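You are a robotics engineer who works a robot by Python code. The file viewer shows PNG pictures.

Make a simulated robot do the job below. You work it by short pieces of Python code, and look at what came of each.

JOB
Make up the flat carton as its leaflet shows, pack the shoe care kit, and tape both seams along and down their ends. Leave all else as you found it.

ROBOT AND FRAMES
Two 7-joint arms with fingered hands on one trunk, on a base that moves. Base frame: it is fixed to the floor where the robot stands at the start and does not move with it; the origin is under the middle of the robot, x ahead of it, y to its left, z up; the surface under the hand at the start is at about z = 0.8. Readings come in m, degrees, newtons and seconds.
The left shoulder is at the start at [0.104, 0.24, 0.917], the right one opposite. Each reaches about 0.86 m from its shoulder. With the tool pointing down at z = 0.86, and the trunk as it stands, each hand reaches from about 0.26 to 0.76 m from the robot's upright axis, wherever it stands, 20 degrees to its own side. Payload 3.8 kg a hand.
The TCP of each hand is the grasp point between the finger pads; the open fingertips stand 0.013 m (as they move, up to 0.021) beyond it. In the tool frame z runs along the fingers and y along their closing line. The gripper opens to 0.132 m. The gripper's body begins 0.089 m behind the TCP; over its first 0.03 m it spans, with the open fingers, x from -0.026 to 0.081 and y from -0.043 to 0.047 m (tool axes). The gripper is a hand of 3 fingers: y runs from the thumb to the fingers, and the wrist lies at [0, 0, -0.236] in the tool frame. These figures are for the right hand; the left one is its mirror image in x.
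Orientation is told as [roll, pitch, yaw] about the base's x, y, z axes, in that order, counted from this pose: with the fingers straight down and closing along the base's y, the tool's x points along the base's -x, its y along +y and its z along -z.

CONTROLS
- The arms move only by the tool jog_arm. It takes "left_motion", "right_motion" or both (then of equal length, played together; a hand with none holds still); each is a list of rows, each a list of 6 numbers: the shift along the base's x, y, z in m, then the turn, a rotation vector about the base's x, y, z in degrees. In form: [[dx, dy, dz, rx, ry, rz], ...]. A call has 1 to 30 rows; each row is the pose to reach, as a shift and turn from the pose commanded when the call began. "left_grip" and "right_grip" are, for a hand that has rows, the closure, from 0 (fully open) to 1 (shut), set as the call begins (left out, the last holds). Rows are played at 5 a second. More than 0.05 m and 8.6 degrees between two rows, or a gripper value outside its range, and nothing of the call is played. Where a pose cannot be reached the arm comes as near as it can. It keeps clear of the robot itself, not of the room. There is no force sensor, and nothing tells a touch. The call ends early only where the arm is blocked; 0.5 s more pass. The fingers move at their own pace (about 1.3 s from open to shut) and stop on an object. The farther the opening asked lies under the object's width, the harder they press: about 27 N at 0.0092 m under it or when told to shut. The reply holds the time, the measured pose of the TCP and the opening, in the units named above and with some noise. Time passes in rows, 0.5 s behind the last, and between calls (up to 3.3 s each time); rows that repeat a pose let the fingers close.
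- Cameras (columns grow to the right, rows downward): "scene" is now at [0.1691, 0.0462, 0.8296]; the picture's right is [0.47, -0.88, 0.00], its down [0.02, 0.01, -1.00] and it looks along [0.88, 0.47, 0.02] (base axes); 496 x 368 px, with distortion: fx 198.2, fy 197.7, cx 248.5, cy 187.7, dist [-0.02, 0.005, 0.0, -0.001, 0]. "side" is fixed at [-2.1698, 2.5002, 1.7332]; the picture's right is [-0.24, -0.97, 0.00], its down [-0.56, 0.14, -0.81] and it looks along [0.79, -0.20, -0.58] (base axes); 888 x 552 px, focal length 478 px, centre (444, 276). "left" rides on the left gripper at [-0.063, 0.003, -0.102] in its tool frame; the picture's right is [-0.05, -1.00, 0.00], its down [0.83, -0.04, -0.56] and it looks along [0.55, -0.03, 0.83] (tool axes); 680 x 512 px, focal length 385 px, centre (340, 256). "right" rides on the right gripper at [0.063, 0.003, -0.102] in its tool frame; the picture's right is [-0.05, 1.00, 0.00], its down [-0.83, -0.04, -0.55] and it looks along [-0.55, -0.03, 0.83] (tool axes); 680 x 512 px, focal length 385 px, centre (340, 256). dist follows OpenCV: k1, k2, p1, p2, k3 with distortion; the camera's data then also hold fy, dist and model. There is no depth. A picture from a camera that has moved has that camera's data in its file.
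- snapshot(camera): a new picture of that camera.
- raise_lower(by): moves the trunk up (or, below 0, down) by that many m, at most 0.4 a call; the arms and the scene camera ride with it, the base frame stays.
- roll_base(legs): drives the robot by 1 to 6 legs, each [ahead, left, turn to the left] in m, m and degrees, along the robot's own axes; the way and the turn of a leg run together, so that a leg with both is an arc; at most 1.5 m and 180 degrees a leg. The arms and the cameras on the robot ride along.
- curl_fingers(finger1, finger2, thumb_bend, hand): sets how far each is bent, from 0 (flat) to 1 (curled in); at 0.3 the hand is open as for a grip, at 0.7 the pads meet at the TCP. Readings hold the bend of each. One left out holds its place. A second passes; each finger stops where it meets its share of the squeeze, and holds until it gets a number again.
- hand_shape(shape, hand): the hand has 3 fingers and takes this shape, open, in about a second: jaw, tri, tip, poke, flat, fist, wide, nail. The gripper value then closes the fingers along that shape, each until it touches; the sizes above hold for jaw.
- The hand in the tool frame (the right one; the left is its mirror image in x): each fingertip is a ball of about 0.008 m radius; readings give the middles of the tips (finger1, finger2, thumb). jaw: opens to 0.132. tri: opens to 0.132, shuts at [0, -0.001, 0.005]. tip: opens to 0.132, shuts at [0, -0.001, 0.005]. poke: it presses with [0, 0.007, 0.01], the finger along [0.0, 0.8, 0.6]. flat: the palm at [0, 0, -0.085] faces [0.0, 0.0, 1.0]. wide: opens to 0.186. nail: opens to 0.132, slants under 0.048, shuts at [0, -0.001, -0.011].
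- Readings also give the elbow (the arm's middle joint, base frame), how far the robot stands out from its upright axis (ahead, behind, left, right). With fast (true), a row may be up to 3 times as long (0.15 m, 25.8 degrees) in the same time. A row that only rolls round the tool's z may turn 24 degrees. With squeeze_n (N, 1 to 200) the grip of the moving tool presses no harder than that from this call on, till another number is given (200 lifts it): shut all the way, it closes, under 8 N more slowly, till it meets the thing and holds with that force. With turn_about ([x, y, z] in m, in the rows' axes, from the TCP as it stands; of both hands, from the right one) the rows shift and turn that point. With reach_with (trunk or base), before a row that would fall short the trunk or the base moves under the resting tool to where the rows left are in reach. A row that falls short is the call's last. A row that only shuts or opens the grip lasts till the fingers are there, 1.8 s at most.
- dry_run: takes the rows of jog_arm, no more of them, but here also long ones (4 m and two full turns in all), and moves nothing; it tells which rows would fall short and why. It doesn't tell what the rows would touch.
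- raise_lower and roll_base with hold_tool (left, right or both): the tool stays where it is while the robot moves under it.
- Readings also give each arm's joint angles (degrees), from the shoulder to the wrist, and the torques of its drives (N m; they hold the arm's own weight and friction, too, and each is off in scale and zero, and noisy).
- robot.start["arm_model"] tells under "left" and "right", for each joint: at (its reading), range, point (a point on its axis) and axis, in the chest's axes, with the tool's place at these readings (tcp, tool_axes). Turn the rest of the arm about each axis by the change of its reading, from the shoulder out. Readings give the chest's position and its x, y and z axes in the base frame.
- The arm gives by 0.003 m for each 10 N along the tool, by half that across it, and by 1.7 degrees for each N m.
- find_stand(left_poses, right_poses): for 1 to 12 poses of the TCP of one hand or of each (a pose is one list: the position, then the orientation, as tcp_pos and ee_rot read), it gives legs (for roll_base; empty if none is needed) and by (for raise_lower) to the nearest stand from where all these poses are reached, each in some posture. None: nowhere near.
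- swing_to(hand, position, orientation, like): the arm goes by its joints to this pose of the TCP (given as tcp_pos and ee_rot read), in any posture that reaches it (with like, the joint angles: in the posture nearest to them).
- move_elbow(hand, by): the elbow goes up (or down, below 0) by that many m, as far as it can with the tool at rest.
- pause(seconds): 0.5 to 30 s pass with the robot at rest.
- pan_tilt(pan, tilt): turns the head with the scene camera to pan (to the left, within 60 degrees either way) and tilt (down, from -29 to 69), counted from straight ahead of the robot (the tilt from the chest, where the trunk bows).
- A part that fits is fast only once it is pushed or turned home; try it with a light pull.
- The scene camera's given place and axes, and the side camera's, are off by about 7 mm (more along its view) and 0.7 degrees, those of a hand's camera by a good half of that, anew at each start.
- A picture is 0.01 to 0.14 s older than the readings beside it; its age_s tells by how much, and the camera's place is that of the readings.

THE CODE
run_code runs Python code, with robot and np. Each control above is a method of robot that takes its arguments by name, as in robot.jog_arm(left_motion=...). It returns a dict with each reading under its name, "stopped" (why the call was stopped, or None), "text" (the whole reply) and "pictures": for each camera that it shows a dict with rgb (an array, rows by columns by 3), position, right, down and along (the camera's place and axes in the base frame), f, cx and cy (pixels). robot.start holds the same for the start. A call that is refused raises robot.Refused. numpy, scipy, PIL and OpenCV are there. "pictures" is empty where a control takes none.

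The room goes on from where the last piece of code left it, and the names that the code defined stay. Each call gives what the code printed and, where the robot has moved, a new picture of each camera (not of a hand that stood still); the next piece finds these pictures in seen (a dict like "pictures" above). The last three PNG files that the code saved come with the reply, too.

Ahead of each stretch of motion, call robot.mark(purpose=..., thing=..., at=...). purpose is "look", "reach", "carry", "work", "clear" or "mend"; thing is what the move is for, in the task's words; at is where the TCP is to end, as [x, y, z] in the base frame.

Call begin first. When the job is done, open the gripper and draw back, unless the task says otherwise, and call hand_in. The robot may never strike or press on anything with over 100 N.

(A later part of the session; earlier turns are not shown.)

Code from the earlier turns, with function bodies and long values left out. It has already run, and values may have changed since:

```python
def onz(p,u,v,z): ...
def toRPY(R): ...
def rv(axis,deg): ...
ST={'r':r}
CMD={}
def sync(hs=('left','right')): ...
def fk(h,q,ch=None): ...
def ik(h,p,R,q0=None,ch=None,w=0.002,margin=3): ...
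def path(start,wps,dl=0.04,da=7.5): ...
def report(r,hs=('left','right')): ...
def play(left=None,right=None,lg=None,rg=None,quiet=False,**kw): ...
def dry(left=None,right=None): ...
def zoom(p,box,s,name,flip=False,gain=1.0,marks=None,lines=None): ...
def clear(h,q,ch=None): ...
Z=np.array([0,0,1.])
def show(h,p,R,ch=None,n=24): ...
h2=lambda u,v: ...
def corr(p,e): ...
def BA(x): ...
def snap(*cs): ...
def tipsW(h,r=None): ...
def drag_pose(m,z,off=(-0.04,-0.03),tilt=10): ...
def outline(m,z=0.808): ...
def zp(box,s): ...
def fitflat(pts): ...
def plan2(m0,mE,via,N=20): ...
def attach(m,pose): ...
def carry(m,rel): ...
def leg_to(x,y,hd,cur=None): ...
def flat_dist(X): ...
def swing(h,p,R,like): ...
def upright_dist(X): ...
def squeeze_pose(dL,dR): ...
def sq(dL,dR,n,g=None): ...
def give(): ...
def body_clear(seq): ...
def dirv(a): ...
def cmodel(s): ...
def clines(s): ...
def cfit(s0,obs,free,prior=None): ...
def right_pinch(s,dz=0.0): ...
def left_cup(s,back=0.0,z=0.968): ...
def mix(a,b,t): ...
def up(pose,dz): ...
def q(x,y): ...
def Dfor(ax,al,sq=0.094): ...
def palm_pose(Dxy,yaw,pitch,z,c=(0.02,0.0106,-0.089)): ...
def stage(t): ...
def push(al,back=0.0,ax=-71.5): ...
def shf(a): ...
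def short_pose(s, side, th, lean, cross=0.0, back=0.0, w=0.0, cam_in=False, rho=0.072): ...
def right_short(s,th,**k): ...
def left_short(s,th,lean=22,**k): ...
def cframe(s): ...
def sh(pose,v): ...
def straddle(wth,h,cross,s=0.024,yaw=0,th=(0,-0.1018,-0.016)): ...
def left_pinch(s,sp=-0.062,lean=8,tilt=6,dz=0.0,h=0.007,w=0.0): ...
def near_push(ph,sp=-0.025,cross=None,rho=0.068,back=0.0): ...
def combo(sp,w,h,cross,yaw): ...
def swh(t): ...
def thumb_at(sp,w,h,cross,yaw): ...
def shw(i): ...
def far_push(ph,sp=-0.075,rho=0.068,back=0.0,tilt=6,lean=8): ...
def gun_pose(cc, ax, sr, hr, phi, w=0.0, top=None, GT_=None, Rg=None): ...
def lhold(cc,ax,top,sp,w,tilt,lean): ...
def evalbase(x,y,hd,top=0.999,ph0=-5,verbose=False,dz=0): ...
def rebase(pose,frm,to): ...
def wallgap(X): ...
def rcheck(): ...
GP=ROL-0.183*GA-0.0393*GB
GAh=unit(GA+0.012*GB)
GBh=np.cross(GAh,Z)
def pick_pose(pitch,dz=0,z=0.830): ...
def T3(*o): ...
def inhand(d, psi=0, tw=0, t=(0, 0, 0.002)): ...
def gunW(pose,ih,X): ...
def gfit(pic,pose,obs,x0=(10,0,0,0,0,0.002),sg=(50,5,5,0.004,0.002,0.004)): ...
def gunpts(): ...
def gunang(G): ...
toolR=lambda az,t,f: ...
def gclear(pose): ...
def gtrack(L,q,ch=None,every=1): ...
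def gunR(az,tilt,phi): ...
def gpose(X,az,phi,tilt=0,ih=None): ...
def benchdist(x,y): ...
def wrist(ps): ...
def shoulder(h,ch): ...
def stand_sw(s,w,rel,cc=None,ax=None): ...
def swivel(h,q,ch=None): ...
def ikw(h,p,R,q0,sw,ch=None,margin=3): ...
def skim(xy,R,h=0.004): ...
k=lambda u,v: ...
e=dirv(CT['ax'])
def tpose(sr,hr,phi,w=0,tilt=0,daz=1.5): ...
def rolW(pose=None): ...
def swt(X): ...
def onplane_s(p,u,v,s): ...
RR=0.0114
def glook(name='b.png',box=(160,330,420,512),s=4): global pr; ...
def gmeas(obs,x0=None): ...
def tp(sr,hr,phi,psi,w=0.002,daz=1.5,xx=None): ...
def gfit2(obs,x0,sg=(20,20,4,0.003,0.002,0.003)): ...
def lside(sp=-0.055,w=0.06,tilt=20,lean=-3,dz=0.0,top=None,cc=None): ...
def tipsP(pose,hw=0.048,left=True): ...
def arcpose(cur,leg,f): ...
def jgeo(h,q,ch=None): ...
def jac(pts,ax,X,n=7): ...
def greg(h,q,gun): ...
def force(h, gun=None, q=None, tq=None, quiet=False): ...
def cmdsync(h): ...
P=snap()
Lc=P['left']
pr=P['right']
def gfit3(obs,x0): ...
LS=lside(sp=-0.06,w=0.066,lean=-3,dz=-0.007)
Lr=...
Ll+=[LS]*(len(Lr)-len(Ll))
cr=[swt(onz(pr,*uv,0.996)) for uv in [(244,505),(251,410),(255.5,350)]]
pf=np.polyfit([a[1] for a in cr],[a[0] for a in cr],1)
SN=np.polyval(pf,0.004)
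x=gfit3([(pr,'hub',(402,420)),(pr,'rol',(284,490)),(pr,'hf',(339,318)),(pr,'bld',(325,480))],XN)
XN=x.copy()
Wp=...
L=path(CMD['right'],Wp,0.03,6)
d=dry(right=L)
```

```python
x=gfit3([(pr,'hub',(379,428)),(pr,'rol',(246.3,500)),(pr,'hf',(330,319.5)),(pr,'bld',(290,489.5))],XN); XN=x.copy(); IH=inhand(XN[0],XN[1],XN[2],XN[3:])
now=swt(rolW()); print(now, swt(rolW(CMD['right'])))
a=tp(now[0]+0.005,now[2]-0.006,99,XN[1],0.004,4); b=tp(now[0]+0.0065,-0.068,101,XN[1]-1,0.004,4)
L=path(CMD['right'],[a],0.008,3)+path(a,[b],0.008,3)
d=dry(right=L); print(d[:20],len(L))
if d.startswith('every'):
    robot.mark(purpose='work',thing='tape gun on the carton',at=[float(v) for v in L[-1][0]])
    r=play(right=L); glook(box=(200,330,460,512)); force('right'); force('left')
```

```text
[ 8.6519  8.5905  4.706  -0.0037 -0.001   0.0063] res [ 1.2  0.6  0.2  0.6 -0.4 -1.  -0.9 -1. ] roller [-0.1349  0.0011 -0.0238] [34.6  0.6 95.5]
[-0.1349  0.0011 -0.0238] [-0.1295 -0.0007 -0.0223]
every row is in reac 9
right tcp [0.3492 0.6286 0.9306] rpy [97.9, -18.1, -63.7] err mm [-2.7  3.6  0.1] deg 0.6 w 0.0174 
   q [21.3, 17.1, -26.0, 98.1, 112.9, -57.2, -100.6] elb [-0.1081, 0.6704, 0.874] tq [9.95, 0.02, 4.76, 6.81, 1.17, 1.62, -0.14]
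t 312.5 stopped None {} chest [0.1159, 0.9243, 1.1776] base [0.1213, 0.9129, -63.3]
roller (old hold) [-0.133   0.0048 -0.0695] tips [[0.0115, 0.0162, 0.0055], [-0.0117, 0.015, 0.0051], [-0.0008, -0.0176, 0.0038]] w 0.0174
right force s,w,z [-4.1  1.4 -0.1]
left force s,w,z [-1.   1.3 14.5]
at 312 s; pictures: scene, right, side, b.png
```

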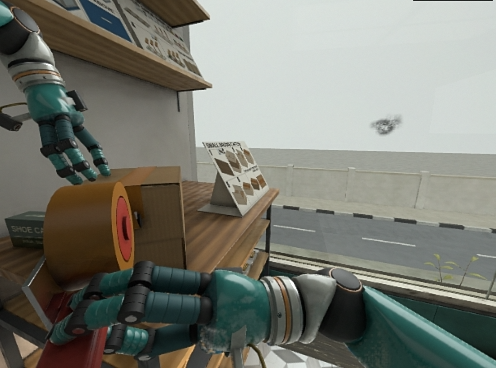

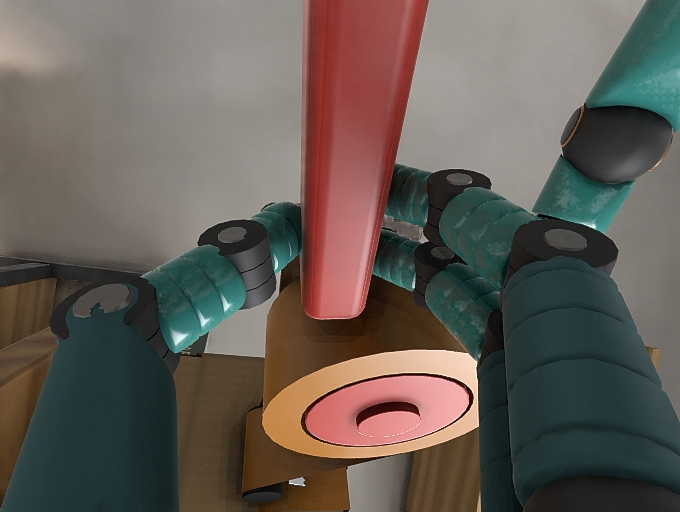

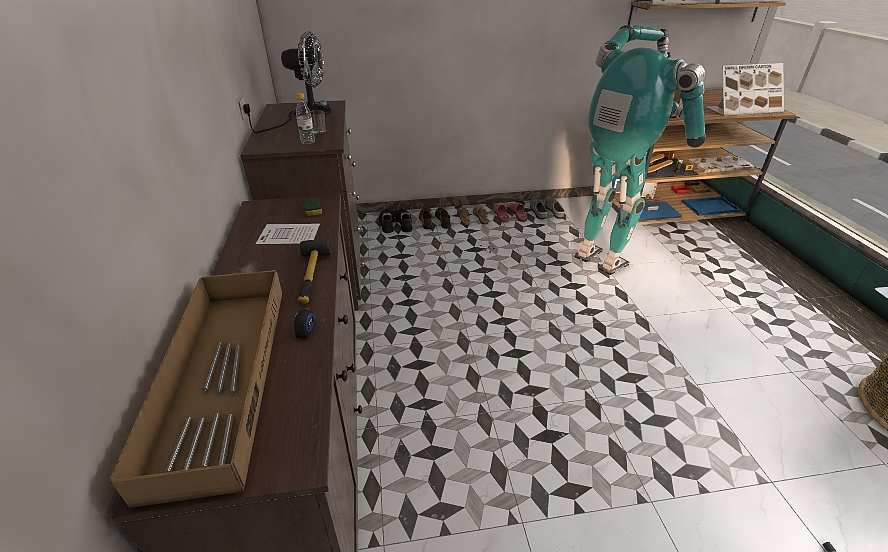

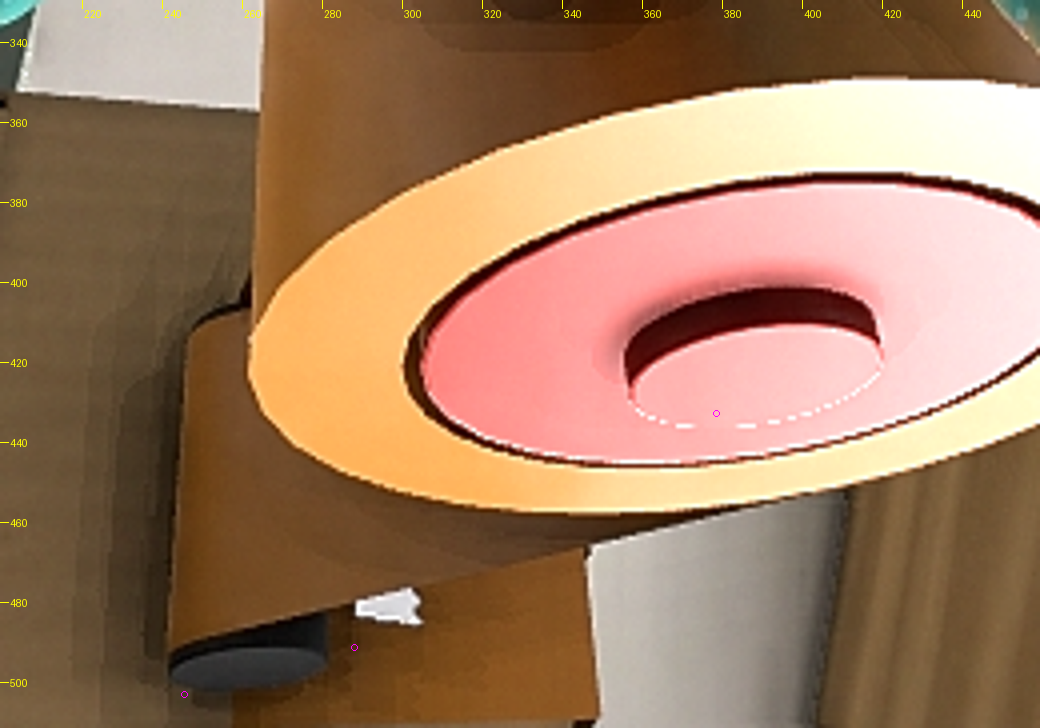

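```python
x=gfit3([(pr,'hub',(389,423)),(pr,'rol',(261.3,496.5)),(pr,'hf',(333,319)),(pr,'bld',(304.5,485.5))],XN); XN=x.copy(); IH=inhand(XN[0],XN[1],XN[2],XN[3:])
GS_=(0.0791,0.1938,25.5); cur=ST['r']['robot x, y, heading']
carryGS=(np.array([0.61,0.16,1.31]),toolR(80,0,0)); carry=rebase(carryGS,GS_,cur); print(swt(carry[0]))
Wp=[tp(-0.142,-0.068,85,7,0.003,3.5),tp(-0.155,-0.064,50,7,0.0,3),tp(-0.21,-0.03,25,6,-0.04,1),carry]
L=path(CMD['right'],Wp,0.04,7.5); n=len(L); gtrack(L,ST['r']['right_joint angles'],every=5)
Ll=[CMD['left']]*(n-4)+path(CMD['left'],[sh(CMD['left'],Z*0.07-e*0.03)],0.02)[:4]
d=dry(left=Ll,right=L); print(d[:20],len(L),len(Ll))
if d.startswith('every'):
    robot.mark(purpose='clear',thing='tape gun (cut the tape)',at=[float(v) for v in L[-1][0]])
    r=play(left=Ll,right=L); glook(box=(200,330,460,512)); S_=snap('scene')['scene']; zoom(S_,(40,120,210,310),5,'s.png',gain=1.6)
```

```text
[ 9.6128  6.1015  6.2364 -0.003  -0.0006  0.0076] res [ 0.2  0.5  1.1  1.  -0.2  0.4 -1.2 -1.3] roller [-0.1339  0.0074 -0.0606] [ 36.5   1.7 103.1]
[-0.2502 -0.359   0.311 ]
0 [0.351 0.627 0.948] [ 22.  19. -27. 102. 112. -54. -91.] 0.0 0.0 {'leaf': 0.465, 'shelf': 0.609, 'table': 1.0} elb [-0.12  0.66  0.88] {'z': np.float64(0.126), 'leaf': 0.373, 'shelf': 0.454, 'win': np.float64(0.861)}
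5 [0.366 0.605 1.045] [ 35.  30. -31. 114. 103. -39. -32.] 0.0 0.0 {'leaf': 0.488, 'shelf': 0.537, 'table': 1.0} elb [-0.12  0.58  0.93] {'z': np.float64(0.119), 'leaf': 0.38, 'shelf': 0.406, 'win': np.float64(0.867)}
10 [0.364 0.561 1.141] [ 53.  41. -30. 115. 104. -40.  21.] 0.0 0.0 {'leaf': 0.481, 'shelf': 0.486, 'table': 1.0} elb [-0.12  0.5   1.02] {'z': np.float64(0.144), 'leaf': 0.396, 'shelf': 0.388, 'win': np.float64(0.862)}
15 [0.243 0.476 1.226] [ 47.  67. -13. 123. 110. -36.  53.] 0.0 0.0 {'leaf': 0.533, 'shelf': 0.58, 'table': 1.0} elb [-0.25  0.51  1.1 ] {'z': np.float64(0.215), 'leaf': 0.397, 'shelf': 0.484, 'win': np.float64(0.776)}
20 [0.099 0.381 1.31 ] [ 29.  87.  17. 114. 118. -44.  72.] 0.0 0.0 {'leaf': 0.632, 'shelf': 0.706, 'table': 1.0} elb [-0.33  0.58  1.18] {'z': np.float64(0.303), 'leaf': 0.478, 'shelf': 0.62, 'win': np.float64(0.688)}
every row is in reac 21 21
left tcp [0.5442 0.4683 1.0762] rpy [2.7, 20.0, 31.7] err mm [-0.1 -1.  -0.3] deg 0.1 w 0.0717 
   q [114.2, 53.3, -102.4, 59.7, -43.5, 78.6, 27.2] elb [0.5835, 0.7978, 1.3049] tq [22.75, 2.04, 7.57, -3.18, 0.17, -0.15, 0.04]
right tcp [0.0958 0.3816 1.3108] rpy [33.8, 78.9, -161.8] err mm [-2.8  0.2  0.8] deg 0.4 w 0.0174 
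   q [23.0, 91.5, 20.0, 114.5, 124.9, -39.5, 67.4] elb [-0.3431, 0.5898, 1.1994] tq [8.16, 12.05, 8.52, -2.08, 0.18, 1.92, -0.09]
t 317.8 stopped None {} chest [0.1175, 0.9208, 1.1767] base [0.1213, 0.9129, -63.3]
roller (old hold) [-0.274  -0.3316  0.1195] tips [[0.0124, 0.0148, 0.0046], [-0.0117, 0.015, 0.0051], [-0.0008, -0.0176, 0.0038]] w 0.0174
at 318 s; pictures: scene, right, left, side, b.png, s.png
```

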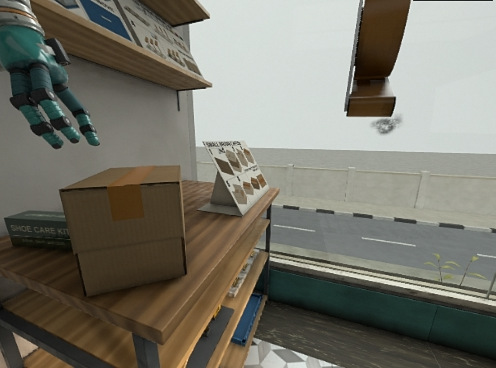

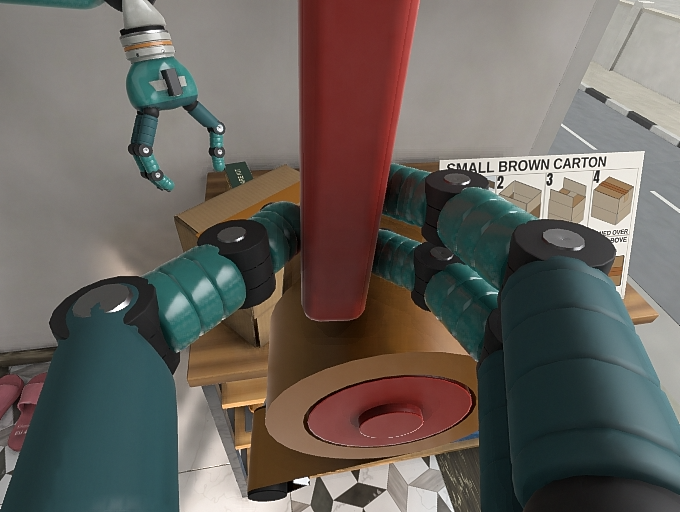

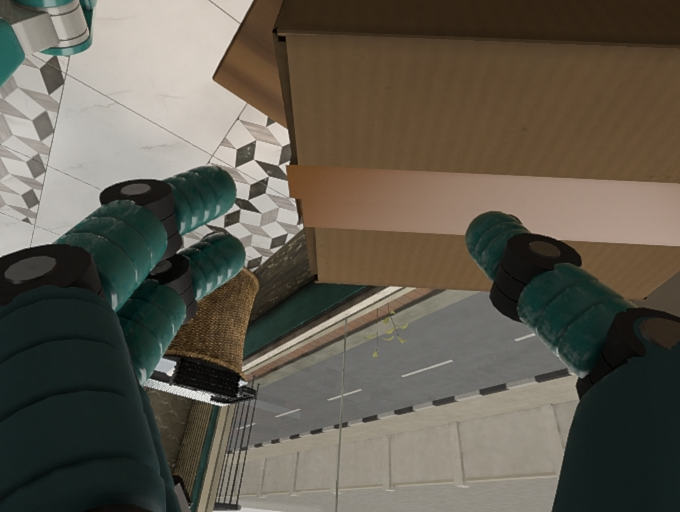

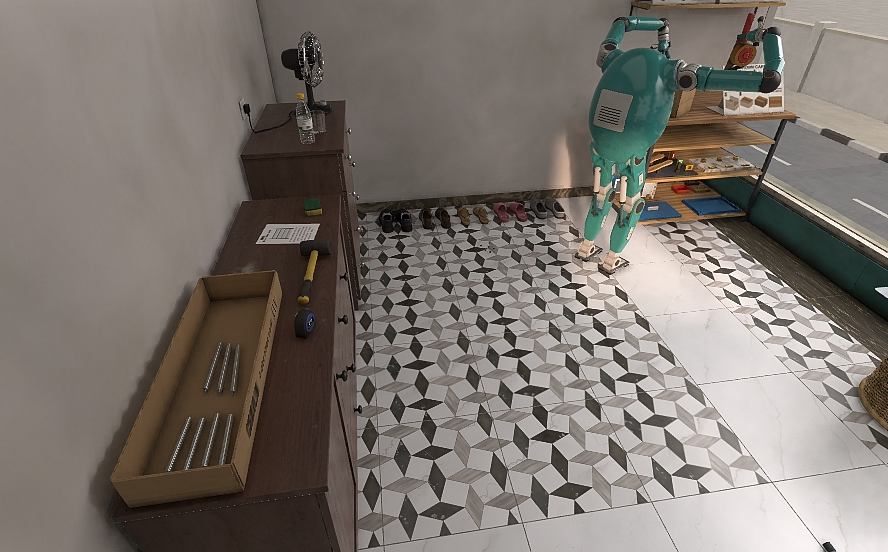

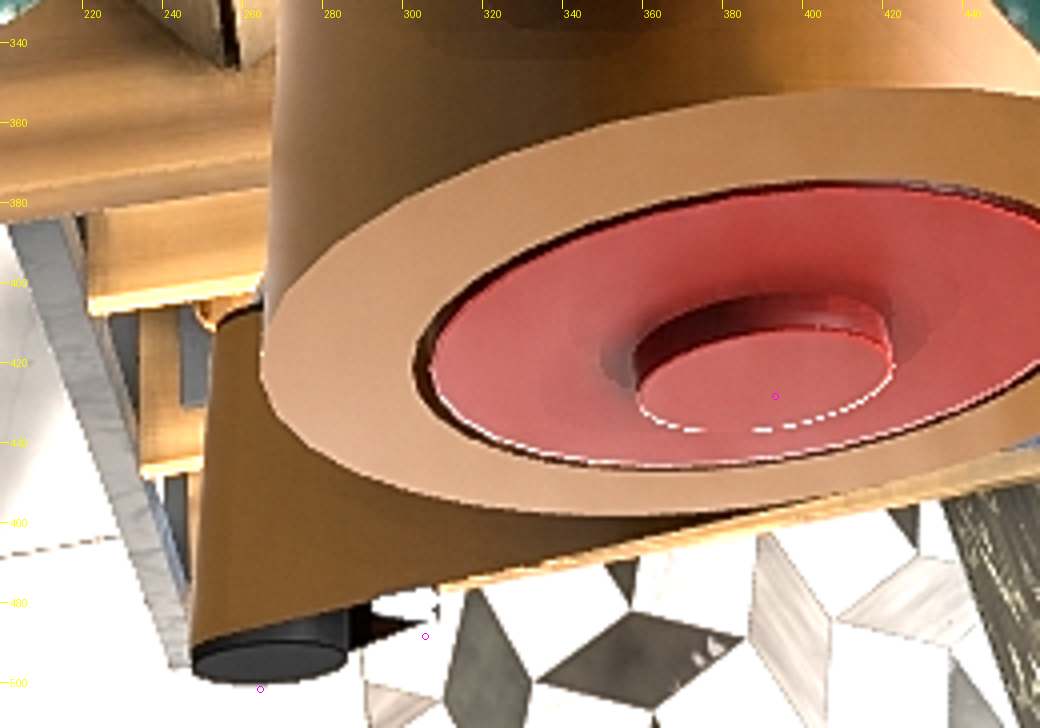

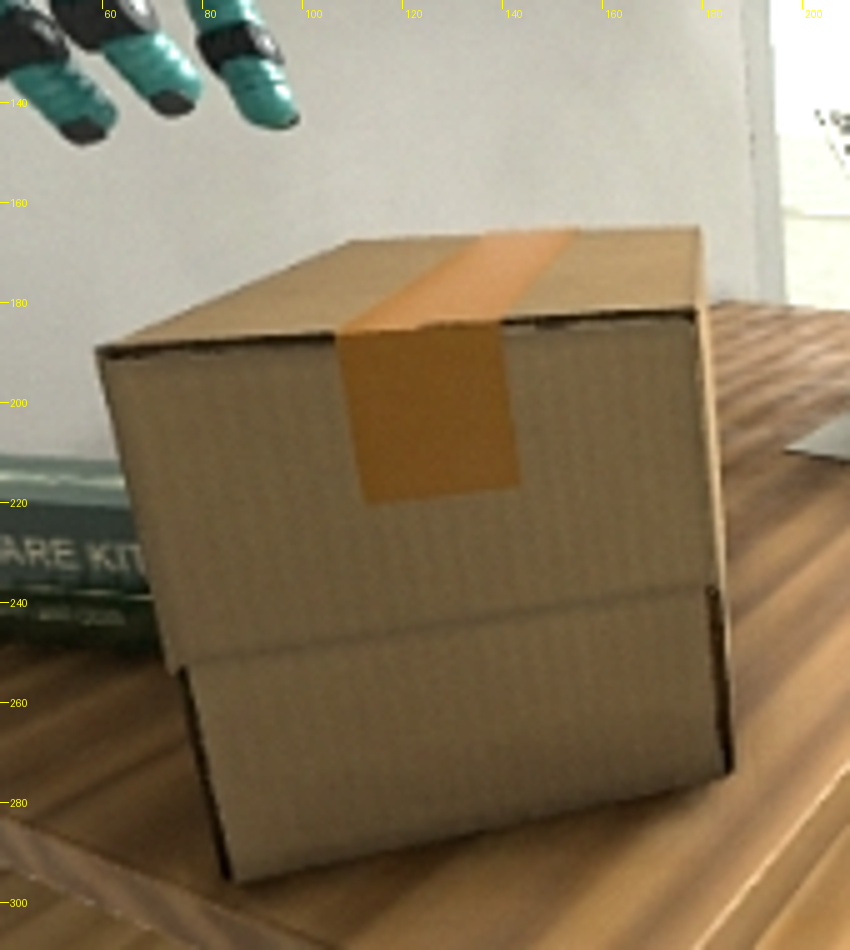

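```python
x=gfit3([(pr,'hub',(391,425)),(pr,'rol',(267,495)),(pr,'hf',(334,320)),(pr,'bld',(309,484.5))],XN); XN=x.copy(); IH=inhand(XN[0],XN[1],XN[2],XN[3:])
robot.mark(purpose='carry',thing='tape gun',at=[float(v) for v in carryGS[0]])
r=robot.roll_base(legs=[leg_to(*GS_)]); ST['r']=r; sync(); report(r); rcheck()
```

```text
[ 9.9445  5.1359  4.6021 -0.0026 -0.0019  0.009 ] res [ 1.1  0.5  0.4  0.5  0.   0.4 -1.2 -1. ] roller [-0.2701 -0.3305  0.119 ] [-10.4  -0.6   1.1]
left tcp [0.5345 0.6058 1.0756] rpy [2.7, 20.0, 120.3] err mm [0. 0. 0.] deg 0.0 w 0.0717 
   q [114.1, 53.4, -102.4, 60.0, -43.5, 78.5, 27.3] elb [0.2035, 0.6554, 1.3097] tq [22.86, 1.88, 7.39, -3.16, 0.15, -0.19, 0.07]
right tcp [0.6099 0.1578 1.3098] rpy [33.5, 78.9, -73.5] err mm [0. 0. 0.] deg 0.0 w 0.0175 
   q [23.0, 91.4, 19.9, 114.5, 124.8, -39.4, 67.4] elb [0.3909, -0.2755, 1.1978] tq [7.79, 11.81, 8.4, -1.93, 0.23, 1.86, -0.07]
t 324.9 stopped None {'cut short': 'leg 1'} chest [0.0703, 0.1921, 1.1763] base [0.0778, 0.1969, 25.3]
clear {'leaf': 0.118, 'shelf': 0.104, 'table': 0.327} elbow wall gap 0.139
at 325 s; pictures: scene, right, left, side
```

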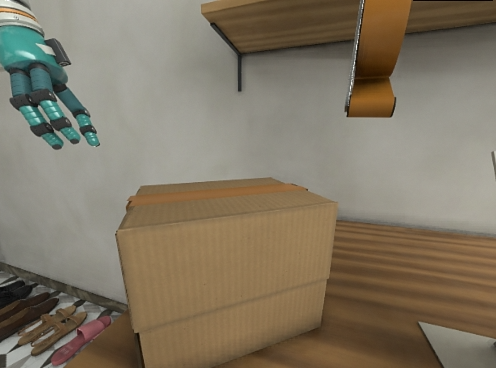

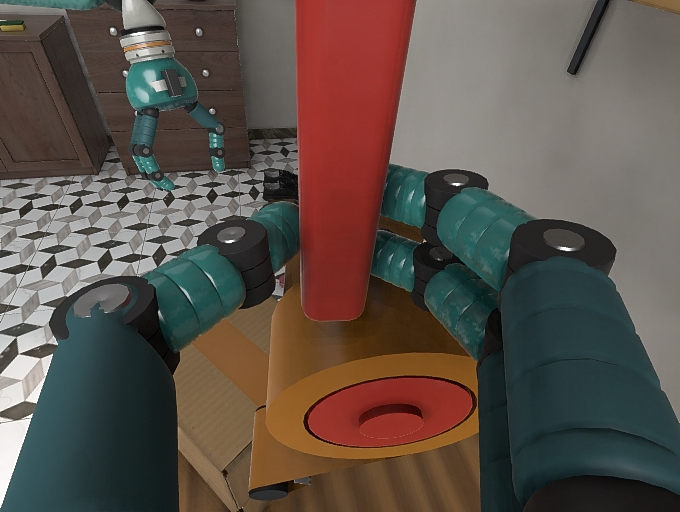

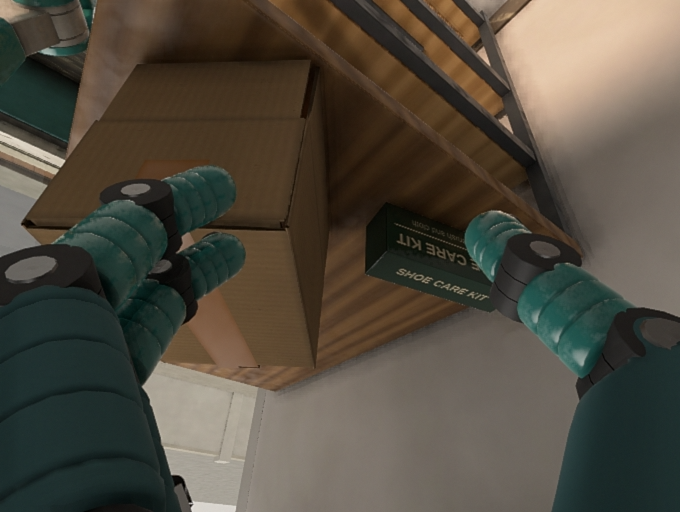

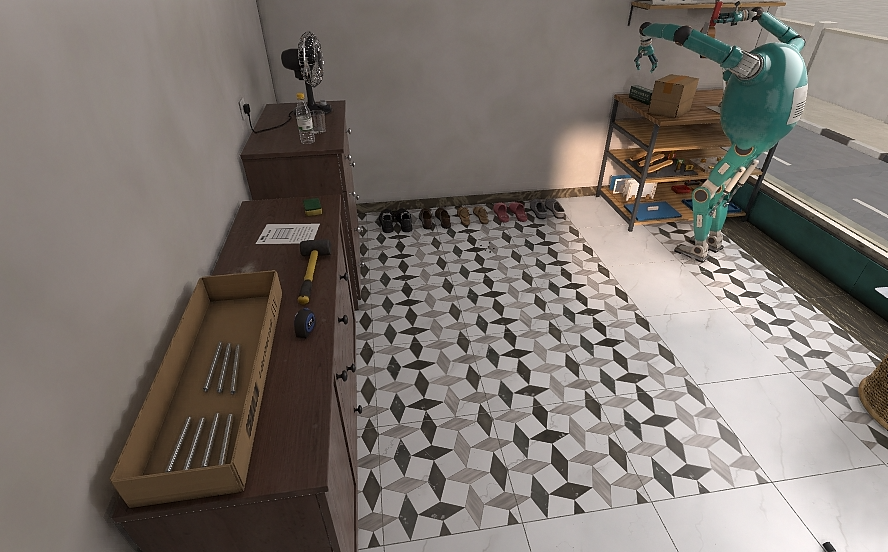

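```python
def flatpose(dz=0):
    # gun lying flat on its place with the present hold
    G=np.column_stack([GAh,GBh,Z]); R=G@IH[1].T; return np.r_[GP[:2],0.828+dz]-R@IH[0],R
def putdown_path():
    W1=[((0.625,0.13,1.25),toolR(82,0,0)),((0.64,0.07,1.16),toolR(86,12,0)),((0.65,-0.01,1.08),toolR(94,26,0)),((0.672,-0.10,1.01),toolR(108,40,0))]
    La_=path(CMD['right'],W1,0.045,7)
    fp=flatpose()
    W2=[skim((0.685,-0.16),toolR(118,48,0),0.008),skim((0.70,-0.215),toolR(140,64,-4),0.005),skim((0.7085,-0.248),rv(np.cross(Z,GAh),10)@fp[1],0.003)]
    Lb_=[skim(p[:2],R,0.004+0.012*max(0,1-i/3)) for i,(p,R) in enumerate(path(La_[-1],W2,0.03,6))]
    return La_,Lb_,path(Lb_[-1],[fp],0.012,4)
La_,Lb_,Lc_=putdown_path(); print(len(La_),len(Lb_),len(Lc_),toRPY(Lc_[-1][1]),Lc_[-1][0])
qq=gtrack(La_+Lb_+Lc_,ST['r']['right_joint angles'],every=3)
print('raised'); q0=ikw('right',*CMD['right'],np.array(ST['r']['right_joint angles']),-100)[0]
qq=gtrack(La_+Lb_+Lc_,q0,every=3)
```

```text
11 12 4 [  4.6592 -10.3239 -21.8352] [ 0.7062 -0.2502  0.8365]
0 [0.617 0.144 1.28 ] [ 20.  86.  21. 113. 126. -44.  61.] 0.0 0.0 {'leaf': 0.094, 'shelf': 0.099, 'table': 0.31} elb [ 0.39 -0.28  1.16] {'z': np.float64(0.272), 'leaf': 0.081, 'shelf': 0.107, 'win': np.float64(0.551)}
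3 [0.635 0.09  1.19 ] [ 13.  78.  24. 106. 127. -60.  46.] 0.0 0.0 {'leaf': 0.066, 'shelf': 0.097, 'table': 0.264} elb [ 0.38 -0.28  1.12] {'z': np.float64(0.18), 'leaf': 0.078, 'shelf': 0.1, 'win': np.float64(0.477)}
6 [0.647 0.017 1.107] [ 10.  79.  22.  93. 127. -77.  29.] 0.0 0.0 {'leaf': 0.052, 'shelf': 0.092, 'table': 0.264} elb [ 0.37 -0.29  1.12] {'z': np.float64(0.1), 'leaf': 0.098, 'shelf': 0.155, 'win': np.float64(0.355)}
9 [ 0.665 -0.07   1.033] [ 19.  81.  10.  74. 121. -95.   5.] 0.0 0.0 {'leaf': 0.041, 'shelf': 0.097, 'table': 0.257} elb [ 0.39 -0.27  1.13] {'z': np.float64(0.043), 'leaf': 0.114, 'shelf': 0.229, 'win': np.float64(0.225)}
12 [ 0.681 -0.14   0.984] [  32.   80.   -3.   56.  108. -106.  -18.] 0.0 0.0 {'leaf': 0.031, 'shelf': 0.118, 'table': 0.219} elb [ 0.42 -0.25  1.14] {'z': np.float64(0.012), 'leaf': 0.113, 'shelf': 0.288, 'win': np.float64(0.137)}
15 [ 0.691 -0.182  0.954] [  39.   79.  -11.   47.   97. -107.  -36.] 0.0 0.0 {'leaf': 0.031, 'shelf': 0.129, 'table': 0.197} elb [ 0.44 -0.23  1.14] {'z': np.float64(0.004), 'leaf': 0.126, 'shelf': 0.33, 'win': np.float64(0.091)}
18 [ 0.7   -0.215  0.926] [  41.   79.  -16.   47.   89. -103.  -50.] 0.0 0.0 {'leaf': 0.027, 'shelf': 0.142, 'table': 0.175} elb [ 0.44 -0.23  1.14] {'z': np.float64(0.004), 'leaf': 0.141, 'shelf': 0.374, 'win': np.float64(0.066)}
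21 [ 0.706 -0.24   0.889] [ 27.  81. -13.  58.  88. -90. -60.] 0.0 0.0 {'leaf': 0.016, 'shelf': 0.171, 'table': 0.141} elb [ 0.41 -0.26  1.13] {'z': np.float64(0.004), 'leaf': 0.162, 'shelf': 0.432, 'win': np.float64(0.07)}
24 [ 0.707 -0.249  0.856] [ 15.  82.  -9.  68.  86. -76. -60.] 0.0 0.0 {'leaf': -0.002, 'shelf': 0.206, 'table': 0.108} elb [ 0.38 -0.28  1.13] {'z': np.float64(0.002), 'leaf': 0.183, 'shelf': 0.475, 'win': np.float64(0.073)}
26 [ 0.706 -0.25   0.837] [  9.  82.  -7.  74.  83. -69. -56.] 0.0 0.0 {'leaf': -0.018, 'shelf': 0.23, 'table': 0.088} elb [ 0.37 -0.29  1.12] {'z': np.float64(-0.0), 'leaf': 0.196, 'shelf': 0.491, 'win': np.float64(0.072)}
raised
0 [0.617 0.144 1.28 ] [-22. 104.  47. 111. 161. -30.  32.] 0.0 0.0 {'leaf': 0.182, 'shelf': 0.099, 'table': 0.363} elb [ 0.35 -0.29  1.26] {'z': np.float64(0.272), 'leaf': 0.081, 'shelf': 0.107, 'win': np.float64(0.551)}
3 [0.635 0.09  1.19 ] [-12.  98.  30. 104. 157. -45.  23.] 0.0 0.0 {'leaf': 0.131, 'shelf': 0.097, 'table': 0.344} elb [ 0.35 -0.3   1.22] {'z': np.float64(0.18), 'leaf': 0.078, 'shelf': 0.1, 'win': np.float64(0.477)}
6 [0.647 0.017 1.107] [-12. 100.  20.  92. 155. -62.   9.] 0.0 0.0 {'leaf': 0.103, 'shelf': 0.092, 'table': 0.311} elb [ 0.35 -0.3   1.23] {'z': np.float64(0.1), 'leaf': 0.098, 'shelf': 0.155, 'win': np.float64(0.355)}
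9 [ 0.665 -0.07   1.033] [ 18.  94.  -8.  74. 138. -84.  -3.] 0.0 0.0 {'leaf': 0.081, 'shelf': 0.097, 'table': 0.257} elb [ 0.38 -0.28  1.19] {'z': np.float64(0.043), 'leaf': 0.114, 'shelf': 0.229, 'win': np.float64(0.225)}
12 [ 0.681 -0.14   0.984] [ 34.  87. -19.  56. 121. -99. -21.] 0.0 0.0 {'leaf': 0.054, 'shelf': 0.118, 'table': 0.219} elb [ 0.42 -0.25  1.17] {'z': np.float64(0.012), 'leaf': 0.113, 'shelf': 0.288, 'win': np.float64(0.137)}
15 [ 0.691 -0.182  0.954] [  42.   84.  -26.   48.  108. -102.  -37.] 0.0 0.0 {'leaf': 0.046, 'shelf': 0.129, 'table': 0.197} elb [ 0.44 -0.24  1.16] {'z': np.float64(0.004), 'leaf': 0.126, 'shelf': 0.33, 'win': np.float64(0.091)}
18 [ 0.7   -0.215  0.926] [ 44.  83. -30.  47.  99. -99. -50.] 0.0 0.0 {'leaf': 0.041, 'shelf': 0.142, 'table': 0.175} elb [ 0.44 -0.23  1.16] {'z': np.float64(0.004), 'leaf': 0.141, 'shelf': 0.374, 'win': np.float64(0.066)}
21 [ 0.706 -0.24   0.889] [ 32.  87. -27.  58.  98. -84. -60.] 0.0 0.0 {'leaf': 0.032, 'shelf': 0.169, 'table': 0.141} elb [ 0.41 -0.26  1.16] {'z': np.float64(0.004), 'leaf': 0.162, 'shelf': 0.432, 'win': np.float64(0.07)}
24 [ 0.707 -0.249  0.856] [ 20.  90. -26.  68.  97. -68. -60.] 0.0 0.0 {'leaf': 0.018, 'shelf': 0.203, 'table': 0.108} elb [ 0.39 -0.28  1.16] {'z': np.float64(0.002), 'leaf': 0.183, 'shelf': 0.475, 'win': np.float64(0.073)}
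26 [ 0.706 -0.25   0.837] [ 15.  91. -25.  74.  94. -59. -55.] 0.0 0.0 {'leaf': 0.004, 'shelf': 0.226, 'table': 0.088} elb [ 0.38 -0.28  1.17] {'z': np.float64(-0.0), 'leaf': 0.196, 'shelf': 0.491, 'win': np.float64(0.072)}
at 325 s; pictures: none, as the robot has not moved
```

```python
qc=np.array(ST['r']['right_joint angles']); wp=(np.array([0.622,0.135,1.26]),toolR(81,2,0))
qt=ik('right',*wp,[110,111,-85,112,152,-39,45])[0]; print(np.round(qt),np.round(fk('right',qt)[2][3],3))
for f in np.linspace(0,1,7):
    q_=qc+(qt-qc)*f; p,R,pts=fk('right',q_); print(np.round(p,3),gunang(R@IH[1]),clear('right',q_),gclear((p,R)),round(wallgap(pts[3]),3))
old=CMD['right']; CMD['right']=wp; La_,Lb_,Lc_=putdown_path(); CMD['right']=old
qq=gtrack(La_+Lb_+Lc_,qt,every=4)
```

```text
[ 143.  117. -123.  115.  161.  -33.   26.] [ 0.343 -0.287  1.268]
[0.609 0.157 1.309] [78.2 -0.6  1. ] {'leaf': 0.118, 'shelf': 0.104, 'table': 0.327} {'z': np.float64(0.301), 'leaf': 0.099, 'shelf': 0.094, 'win': np.float64(0.562)} 0.138
[0.595 0.199 1.291] [84.3  4.6  3.1] {'leaf': 0.136, 'shelf': 0.113, 'table': 0.341} {'z': np.float64(0.28), 'leaf': 0.109, 'shelf': 0.122, 'win': np.float64(0.595)} 0.156
[0.592 0.213 1.278] [86.5  9.   4.7] {'leaf': 0.164, 'shelf': 0.116, 'table': 0.356} {'z': np.float64(0.266), 'leaf': 0.105, 'shelf': 0.135, 'win': np.float64(0.592)} 0.164
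[0.598 0.205 1.273] [85.9 11.2  5.7] {'leaf': 0.191, 'shelf': 0.111, 'table': 0.369} {'z': np.float64(0.259), 'leaf': 0.092, 'shelf': 0.133, 'win': np.float64(0.576)} 0.161
[0.609 0.181 1.272] [83.8 10.6  5.4] {'leaf': 0.201, 'shelf': 0.102, 'table': 0.377} {'z': np.float64(0.258), 'leaf': 0.078, 'shelf': 0.124, 'win': np.float64(0.556)} 0.15
[0.618 0.154 1.269] [81.8  7.3  3.5] {'leaf': 0.194, 'shelf': 0.096, 'table': 0.39} {'z': np.float64(0.257), 'leaf': 0.068, 'shelf': 0.112, 'win': np.float64(0.543)} 0.135
[0.622 0.135 1.26 ] [81.  2.  0.] {'leaf': 0.178, 'shelf': 0.099, 'table': 0.382} {'z': np.float64(0.252), 'leaf': 0.066, 'shelf': 0.102, 'win': np.float64(0.54)} 0.123
0 [0.625 0.13  1.25 ] [ 160.  119. -141.  113.  161.  -35.   23.] 0.0 0.0 {'leaf': 0.16, 'shelf': 0.101, 'table': 0.374} elb [ 0.35 -0.29  1.25] {'z': np.float64(0.243), 'leaf': 0.07, 'shelf': 0.099, 'win': np.float64(0.54)}
4 [0.643 0.043 1.133] [ 150.  118. -144.   99.  158.  -55.    8.] 0.0 0.0 {'leaf': 0.11, 'shelf': 0.093, 'table': 0.331} elb [ 0.34 -0.29  1.25] {'z': np.float64(0.124), 'leaf': 0.089, 'shelf': 0.132, 'win': np.float64(0.398)}
8 [ 0.665 -0.07   1.033] [ 111.  104. -124.   76.  161.  -75.  -21.] 0.0 0.0 {'leaf': 0.114, 'shelf': 0.097, 'table': 0.257} elb [ 0.39 -0.26  1.28] {'z': np.float64(0.043), 'leaf': 0.114, 'shelf': 0.229, 'win': np.float64(0.225)}
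12 [ 0.685 -0.16   0.974] [  97.   92. -126.   51.  160.  -86.  -46.] 0.0 0.0 {'leaf': 0.117, 'shelf': 0.108, 'table': 0.211} elb [ 0.44 -0.22  1.26] {'z': np.float64(0.008), 'leaf': 0.117, 'shelf': 0.301, 'win': np.float64(0.115)}
16 [ 0.697 -0.204  0.936] [  95.   88. -128.   47.  152.  -82.  -60.] 0.0 0.0 {'leaf': 0.109, 'shelf': 0.118, 'table': 0.183} elb [ 0.46 -0.2   1.25] {'z': np.float64(0.004), 'leaf': 0.135, 'shelf': 0.359, 'win': np.float64(0.073)}
20 [ 0.706 -0.24   0.889] [  95.   92. -129.   59.  141.  -62.  -73.] 0.0 0.0 {'leaf': 0.091, 'shelf': 0.147, 'table': 0.141} elb [ 0.44 -0.22  1.25] {'z': np.float64(0.004), 'leaf': 0.162, 'shelf': 0.432, 'win': np.float64(0.07)}
24 [ 0.707 -0.25   0.846] [  94.   96. -132.   72.  131.  -42.  -70.] 0.0 0.0 {'leaf': 0.058, 'shelf': 0.186, 'table': 0.098} elb [ 0.43 -0.23  1.25] {'z': np.float64(0.002), 'leaf': 0.189, 'shelf': 0.483, 'win': np.float64(0.072)}
25 [ 0.706 -0.25   0.837] [  94.   96. -134.   75.  128.  -37.  -67.] 0.0 0.0 {'leaf': 0.048, 'shelf': 0.195, 'table': 0.088} elb [ 0.43 -0.24  1.25] {'z': np.float64(-0.0), 'leaf': 0.196, 'shelf': 0.491, 'win': np.float64(0.072)}
at 325 s; pictures: none, as the robot has not moved
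```

```python
wp=(np.array([0.635,0.09,1.20]),toolR(80,8,0))
qt=ik('right',*wp,[100,108,-82,105,152,-47,30])[0]; print(np.round(qt),np.round(fk('right',qt)[2][3],3))
for f in np.linspace(0,1,7):
    q_=qc+(qt-qc)*f; p,R,pts=fk('right',q_); print(np.round(p,3),gunang(R@IH[1]),clear('right',q_),gclear((p,R)),round(wallgap(pts[3]),3))
```

```text
[ 130.  120. -117.  112.  161.  -39.   19.] [ 0.327 -0.295  1.263]
[0.609 0.157 1.309] [78.2 -0.6  1. ] {'leaf': 0.118, 'shelf': 0.104, 'table': 0.327} {'z': np.float64(0.301), 'leaf': 0.099, 'shelf': 0.094, 'win': np.float64(0.562)} 0.138
[0.601 0.193 1.28 ] [83.8  6.3  3.2] {'leaf': 0.137, 'shelf': 0.11, 'table': 0.341} {'z': np.float64(0.268), 'leaf': 0.098, 'shelf': 0.125, 'win': np.float64(0.583)} 0.154
[0.602 0.2   1.256] [85.8 12.   4.8] {'leaf': 0.165, 'shelf': 0.111, 'table': 0.355} {'z': np.float64(0.244), 'leaf': 0.086, 'shelf': 0.136, 'win': np.float64(0.569)} 0.159
[0.612 0.183 1.241] [85.1 15.4  5.6] {'leaf': 0.18, 'shelf': 0.104, 'table': 0.366} {'z': np.float64(0.228), 'leaf': 0.069, 'shelf': 0.128, 'win': np.float64(0.541)} 0.155
[0.624 0.151 1.23 ] [83.  15.8  5.3] {'leaf': 0.171, 'shelf': 0.097, 'table': 0.373} {'z': np.float64(0.218), 'leaf': 0.062, 'shelf': 0.112, 'win': np.float64(0.51)} 0.143
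[0.633 0.116 1.219] [81.  13.1  3.4] {'leaf': 0.16, 'shelf': 0.097, 'table': 0.386} {'z': np.float64(0.206), 'leaf': 0.065, 'shelf': 0.098, 'win': np.float64(0.486)} 0.128
[0.635 0.09  1.2  ] [80.  8.  0.] {'leaf': 0.138, 'shelf': 0.104, 'table': 0.377} {'z': np.float64(0.19), 'leaf': 0.07, 'shelf': 0.094, 'win': np.float64(0.48)} 0.113
at 325 s; pictures: none, as the robot has not moved
```

```python
for qt in ([105,110,-90,103,156,-48,28],[94,108,-96,88,156,-66,6]):
  qt=np.array(qt,float); print(qt)
  for f in np.linspace(0,1,7):
    q_=qc+(qt-qc)*f; p,R,pts=fk('right',q_); print(np.round(p,3),gunang(R@IH[1]),clear('right',q_),gclear((p,R)),round(wallgap(pts[3]),3))
```

```text
[105. 110. -90. 103. 156. -48.  28.]
[0.609 0.157 1.309] [78.2 -0.6  1. ] {'leaf': 0.118, 'shelf': 0.104, 'table': 0.327} {'z': np.float64(0.301), 'leaf': 0.099, 'shelf': 0.094, 'win': np.float64(0.562)} 0.138
[0.611 0.182 1.279] [82.5  5.5  1.1] {'leaf': 0.128, 'shelf': 0.102, 'table': 0.336} {'z': np.float64(0.269), 'leaf': 0.093, 'shelf': 0.118, 'win': np.float64(0.577)} 0.151
[0.616 0.191 1.253] [85.1 11.   1. ] {'leaf': 0.146, 'shelf': 0.098, 'table': 0.346} {'z': np.float64(0.242), 'leaf': 0.082, 'shelf': 0.116, 'win': np.float64(0.565)} 0.16
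[0.625 0.184 1.233] [86.2 15.3  0.6] {'leaf': 0.165, 'shelf': 0.085, 'table': 0.356} {'z': np.float64(0.223), 'leaf': 0.07, 'shelf': 0.107, 'win': np.float64(0.543)} 0.163
[0.636 0.164 1.218] [86.1 18.  -0.1] {'leaf': 0.172, 'shelf': 0.072, 'table': 0.365} {'z': np.float64(0.21), 'leaf': 0.063, 'shelf': 0.095, 'win': np.float64(0.515)} 0.16
[0.648 0.135 1.207] [85.2 18.9 -1.2] {'leaf': 0.168, 'shelf': 0.062, 'table': 0.371} {'z': np.float64(0.2), 'leaf': 0.068, 'shelf': 0.083, 'win': np.float64(0.485)} 0.153
[0.657 0.103 1.197] [84.  18.  -2.9] {'leaf': 0.163, 'shelf': 0.058, 'table': 0.375} {'z': np.float64(0.19), 'leaf': 0.077, 'shelf': 0.076, 'win': np.float64(0.458)} 0.144
[ 94. 108. -96.  88. 156. -66.   6.]
[0.609 0.157 1.309] [78.2 -0.6  1. ] {'leaf': 0.118, 'shelf': 0.104, 'table': 0.327} {'z': np.float64(0.301), 'leaf': 0.099, 'shelf': 0.094, 'win': np.float64(0.562)} 0.138
[0.628 0.169 1.252] [82.1  9.1  1. ] {'leaf': 0.125, 'shelf': 0.093, 'table': 0.335} {'z': np.float64(0.241), 'leaf': 0.077, 'shelf': 0.1, 'win': np.float64(0.553)} 0.15
[0.643 0.161 1.2  ] [85.5 17.6  0.4] {'leaf': 0.138, 'shelf': 0.072, 'table': 0.343} {'z': np.float64(0.191), 'leaf': 0.078, 'shelf': 0.095, 'win': np.float64(0.515)} 0.158
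[0.656 0.135 1.157] [88.6 24.5 -0.8] {'leaf': 0.14, 'shelf': 0.055, 'table': 0.351} {'z': np.float64(0.154), 'leaf': 0.098, 'shelf': 0.113, 'win': np.float64(0.466)} 0.162
[0.666 0.095 1.123] [91.2 29.3 -2.6] {'leaf': 0.131, 'shelf': 0.05, 'table': 0.339} {'z': np.float64(0.126), 'leaf': 0.107, 'shelf': 0.138, 'win': np.float64(0.41)} 0.161
[0.669 0.046 1.097] [93.3 31.7 -4.7] {'leaf': 0.125, 'shelf': 0.055, 'table': 0.316} {'z': np.float64(0.104), 'leaf': 0.117, 'shelf': 0.162, 'win': np.float64(0.353)} 0.156
[ 0.665 -0.007  1.075] [94.7 31.8 -6.5] {'leaf': 0.116, 'shelf': 0.072, 'table': 0.295} {'z': np.float64(0.084), 'leaf': 0.117, 'shelf': 0.184, 'win': np.float64(0.298)} 0.147
at 325 s; pictures: none, as the robot has not moved
```

```python
qt=np.array([105,110,-90,103,156,-48,28.]); p,R,_=fk('right',qt)
robot.mark(purpose='carry',thing='tape gun',at=[float(v) for v in flatpose()[0]])
r=swing('right',p,R,qt); rcheck()
def putdown_path():
    W1=[((0.655,0.0,1.09),toolR(94,28,0)),((0.672,-0.10,1.01),toolR(108,40,0))]
    La_=path(CMD['right'],W1,0.045,7)
    fp=flatpose()
    W2=[skim((0.685,-0.16),toolR(118,48,0),0.008),skim((0.70,-0.215),toolR(140,64,-4),0.005),skim((0.7085,-0.248),rv(np.cross(Z,GAh),10)@fp[1],0.003)]
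    Lb_=[skim(p[:2],R,0.004+0.012*max(0,1-i/3)) for i,(p,R) in enumerate(path(La_[-1],W2,0.03,6))]
    return La_,Lb_,path(Lb_[-1],[fp],0.012,4)
La_,Lb_,Lc_=putdown_path(); qq=gtrack(La_+Lb_+Lc_,ST['r']['right_joint angles'],every=4)
d=dry(right=La_+Lb_+Lc_); print(d[:20])
if d.startswith('every') and ST['r']['right_elbow'][2]>1.25:
    r=play(right=La_+Lb_[:8]); rcheck(); force('right')
```

```text
right tcp [0.6563 0.1023 1.1954] rpy [7.3, 61.8, -93.3] err mm [-0.5 -0.3 -1.2] deg 0.2 w 0.0178 
   q [85.3, 110.0, -70.5, 102.9, 157.2, -47.8, 27.8] elb [0.364, -0.2704, 1.2889] tq [8.14, 5.14, 8.85, -2.84, 0.81, 0.89, -0.05]
t 329.4 stopped None {} chest [0.0697, 0.1916, 1.177] base [0.0777, 0.1969, 25.3]
clear {'leaf': 0.162, 'shelf': 0.059, 'table': 0.371} elbow wall gap 0.141
0 [0.656 0.077 1.17 ] [ 83. 111. -73. 100. 159. -52.  20.] 0.0 0.0 {'leaf': 0.147, 'shelf': 0.057, 'table': 0.374} elb [ 0.36 -0.27  1.29] {'z': np.float64(0.164), 'leaf': 0.096, 'shelf': 0.096, 'win': np.float64(0.422)}
4 [ 0.661 -0.033  1.063] [ 81. 108. -86.  84. 159. -70.  -9.] 0.0 0.0 {'leaf': 0.111, 'shelf': 0.082, 'table': 0.283} elb [ 0.38 -0.27  1.28] {'z': np.float64(0.068), 'leaf': 0.118, 'shelf': 0.198, 'win': np.float64(0.271)}
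8 [ 0.681 -0.14   0.984] [ 76.  97. -90.  58. 149. -87. -34.] 0.0 0.0 {'leaf': 0.104, 'shelf': 0.111, 'table': 0.219} elb [ 0.43 -0.24  1.24] {'z': np.float64(0.012), 'leaf': 0.113, 'shelf': 0.288, 'win': np.float64(0.137)}
12 [ 0.694 -0.193  0.945] [ 75.  91. -92.  48. 138. -88. -50.] 0.0 0.0 {'leaf': 0.094, 'shelf': 0.121, 'table': 0.19} elb [ 0.45 -0.22  1.22] {'z': np.float64(0.004), 'leaf': 0.129, 'shelf': 0.344, 'win': np.float64(0.081)}
16 [ 0.704 -0.231  0.902] [ 73.  93. -94.  56. 128. -74. -64.] 0.0 0.0 {'leaf': 0.081, 'shelf': 0.145, 'table': 0.154} elb [ 0.44 -0.23  1.23] {'z': np.float64(0.004), 'leaf': 0.154, 'shelf': 0.412, 'win': np.float64(0.067)}
20 [ 0.707 -0.249  0.856] [ 68.  98. -96.  70. 121. -52. -66.] 0.0 0.0 {'leaf': 0.054, 'shelf': 0.186, 'table': 0.108} elb [ 0.42 -0.25  1.23] {'z': np.float64(0.002), 'leaf': 0.183, 'shelf': 0.475, 'win': np.float64(0.073)}
22 [ 0.706 -0.25   0.837] [ 66.  99. -97.  76. 116. -43. -61.] 0.0 0.0 {'leaf': 0.038, 'shelf': 0.206, 'table': 0.088} elb [ 0.41 -0.26  1.23] {'z': np.float64(-0.0), 'leaf': 0.196, 'shelf': 0.491, 'win': np.float64(0.072)}
every row is in reac
right tcp [ 0.6997 -0.2157  0.9249] rpy [4.7, 15.6, -39.7] err mm [-0.3 -0.7 -1.2] deg 0.1 w 0.0178 
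   q [70.0, 90.1, -85.1, 48.3, 128.2, -85.4, -55.8] elb [0.45, -0.2248, 1.2124] tq [9.14, 11.59, 5.26, -2.74, 0.35, 0.03, -0.12]
t 332.9 stopped None {} chest [0.0699, 0.1919, 1.1768] base [0.0777, 0.1969, 25.3]
clear {'leaf': 0.083, 'shelf': 0.133, 'table': 0.173} elbow wall gap 0.194
right force s,w,z [-1.4 -0.6  2.2]
at 333 s; pictures: scene, right, side
```

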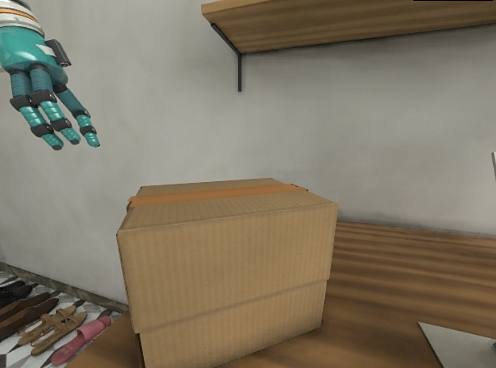

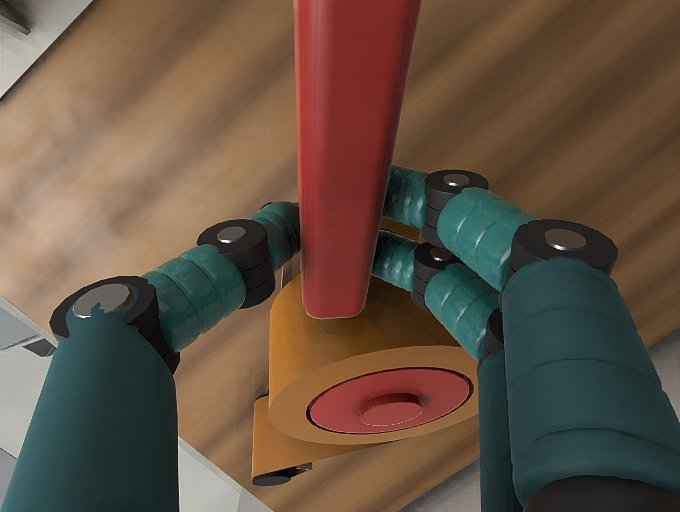

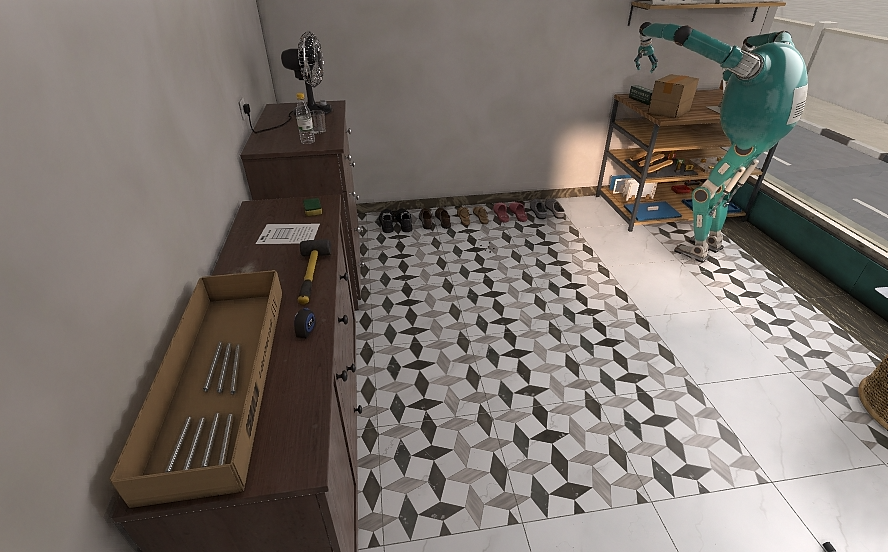

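```python
ihf=inhand(4,4,3,[0,-0.001,0.005]); G=np.column_stack([GAh,GBh,Z]); Rf=G@ihf[1].T; FP=(np.r_[GP[:2],0.828]-Rf@ihf[0],Rf); print(FP[0],toRPY(Rf))
L=path(CMD['right'],[(np.array([0.706,-0.24,0.885]),rv(np.cross(Z,GAh),9)@Rf),(FP[0]+Z*0.012,rv(np.cross(Z,GAh),2)@Rf),FP],0.018,5)
qq=gtrack(L,ST['r']['right_joint angles'],every=2)
r=play(right=L); rcheck(); force('right')
```

```text
[ 0.7096 -0.252   0.833 ] [  3.0008  -4.2037 -22.3656]
0 [ 0.701 -0.22   0.918] [ 70.  90. -85.  50. 127. -83. -59.] 0.0 0.0 {'leaf': 0.082, 'shelf': 0.136, 'table': 0.168} elb [ 0.45 -0.23  1.21] {'z': np.float64(0.002), 'leaf': 0.145, 'shelf': 0.386, 'win': np.float64(0.067)}
2 [ 0.704 -0.23   0.901] [ 68.  91. -85.  53. 124. -78. -64.] 0.0 0.0 {'leaf': 0.076, 'shelf': 0.147, 'table': 0.153} elb [ 0.44 -0.23  1.21] {'z': np.float64(-0.0), 'leaf': 0.152, 'shelf': 0.411, 'win': np.float64(0.072)}
4 [ 0.706 -0.24   0.885] [ 66.  92. -86.  57. 121. -72. -69.] 0.0 0.0 {'leaf': 0.069, 'shelf': 0.159, 'table': 0.137} elb [ 0.44 -0.24  1.21] {'z': np.float64(-0.002), 'leaf': 0.161, 'shelf': 0.436, 'win': np.float64(0.081)}
6 [ 0.708 -0.248  0.858] [ 63.  93. -87.  61. 120. -63. -68.] 0.0 0.0 {'leaf': 0.056, 'shelf': 0.181, 'table': 0.111} elb [ 0.43 -0.24  1.21] {'z': np.float64(-0.013), 'leaf': 0.18, 'shelf': 0.47, 'win': np.float64(0.072)}
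8 [ 0.71  -0.252  0.833] [ 61.  94. -88.  66. 118. -54. -65.] 0.0 0.0 {'leaf': 0.04, 'shelf': 0.201, 'table': 0.086} elb [ 0.43 -0.25  1.21] {'z': np.float64(-0.023), 'leaf': 0.196, 'shelf': 0.499, 'win': np.float64(0.068)}
right tcp [ 0.7098 -0.2528  0.8339] rpy [3.2, -4.3, -22.2] err mm [ 0.2 -0.8  0.9] deg 0.3 w 0.0185 
   q [62.0, 94.4, -90.1, 66.1, 119.3, -53.4, -65.6] elb [0.4258, -0.2445, 1.2084] tq [7.54, 12.43, 5.32, -3.02, 0.18, 0.1, -0.05]
t 335.2 stopped None {} chest [0.0698, 0.1919, 1.1765] base [0.0777, 0.1969, 25.3]
clear {'leaf': 0.04, 'shelf': 0.201, 'table': 0.086} elbow wall gap 0.172
right force s,w,z [-1.3 -0.8  2.8]
at 335 s; pictures: scene, right, side
```

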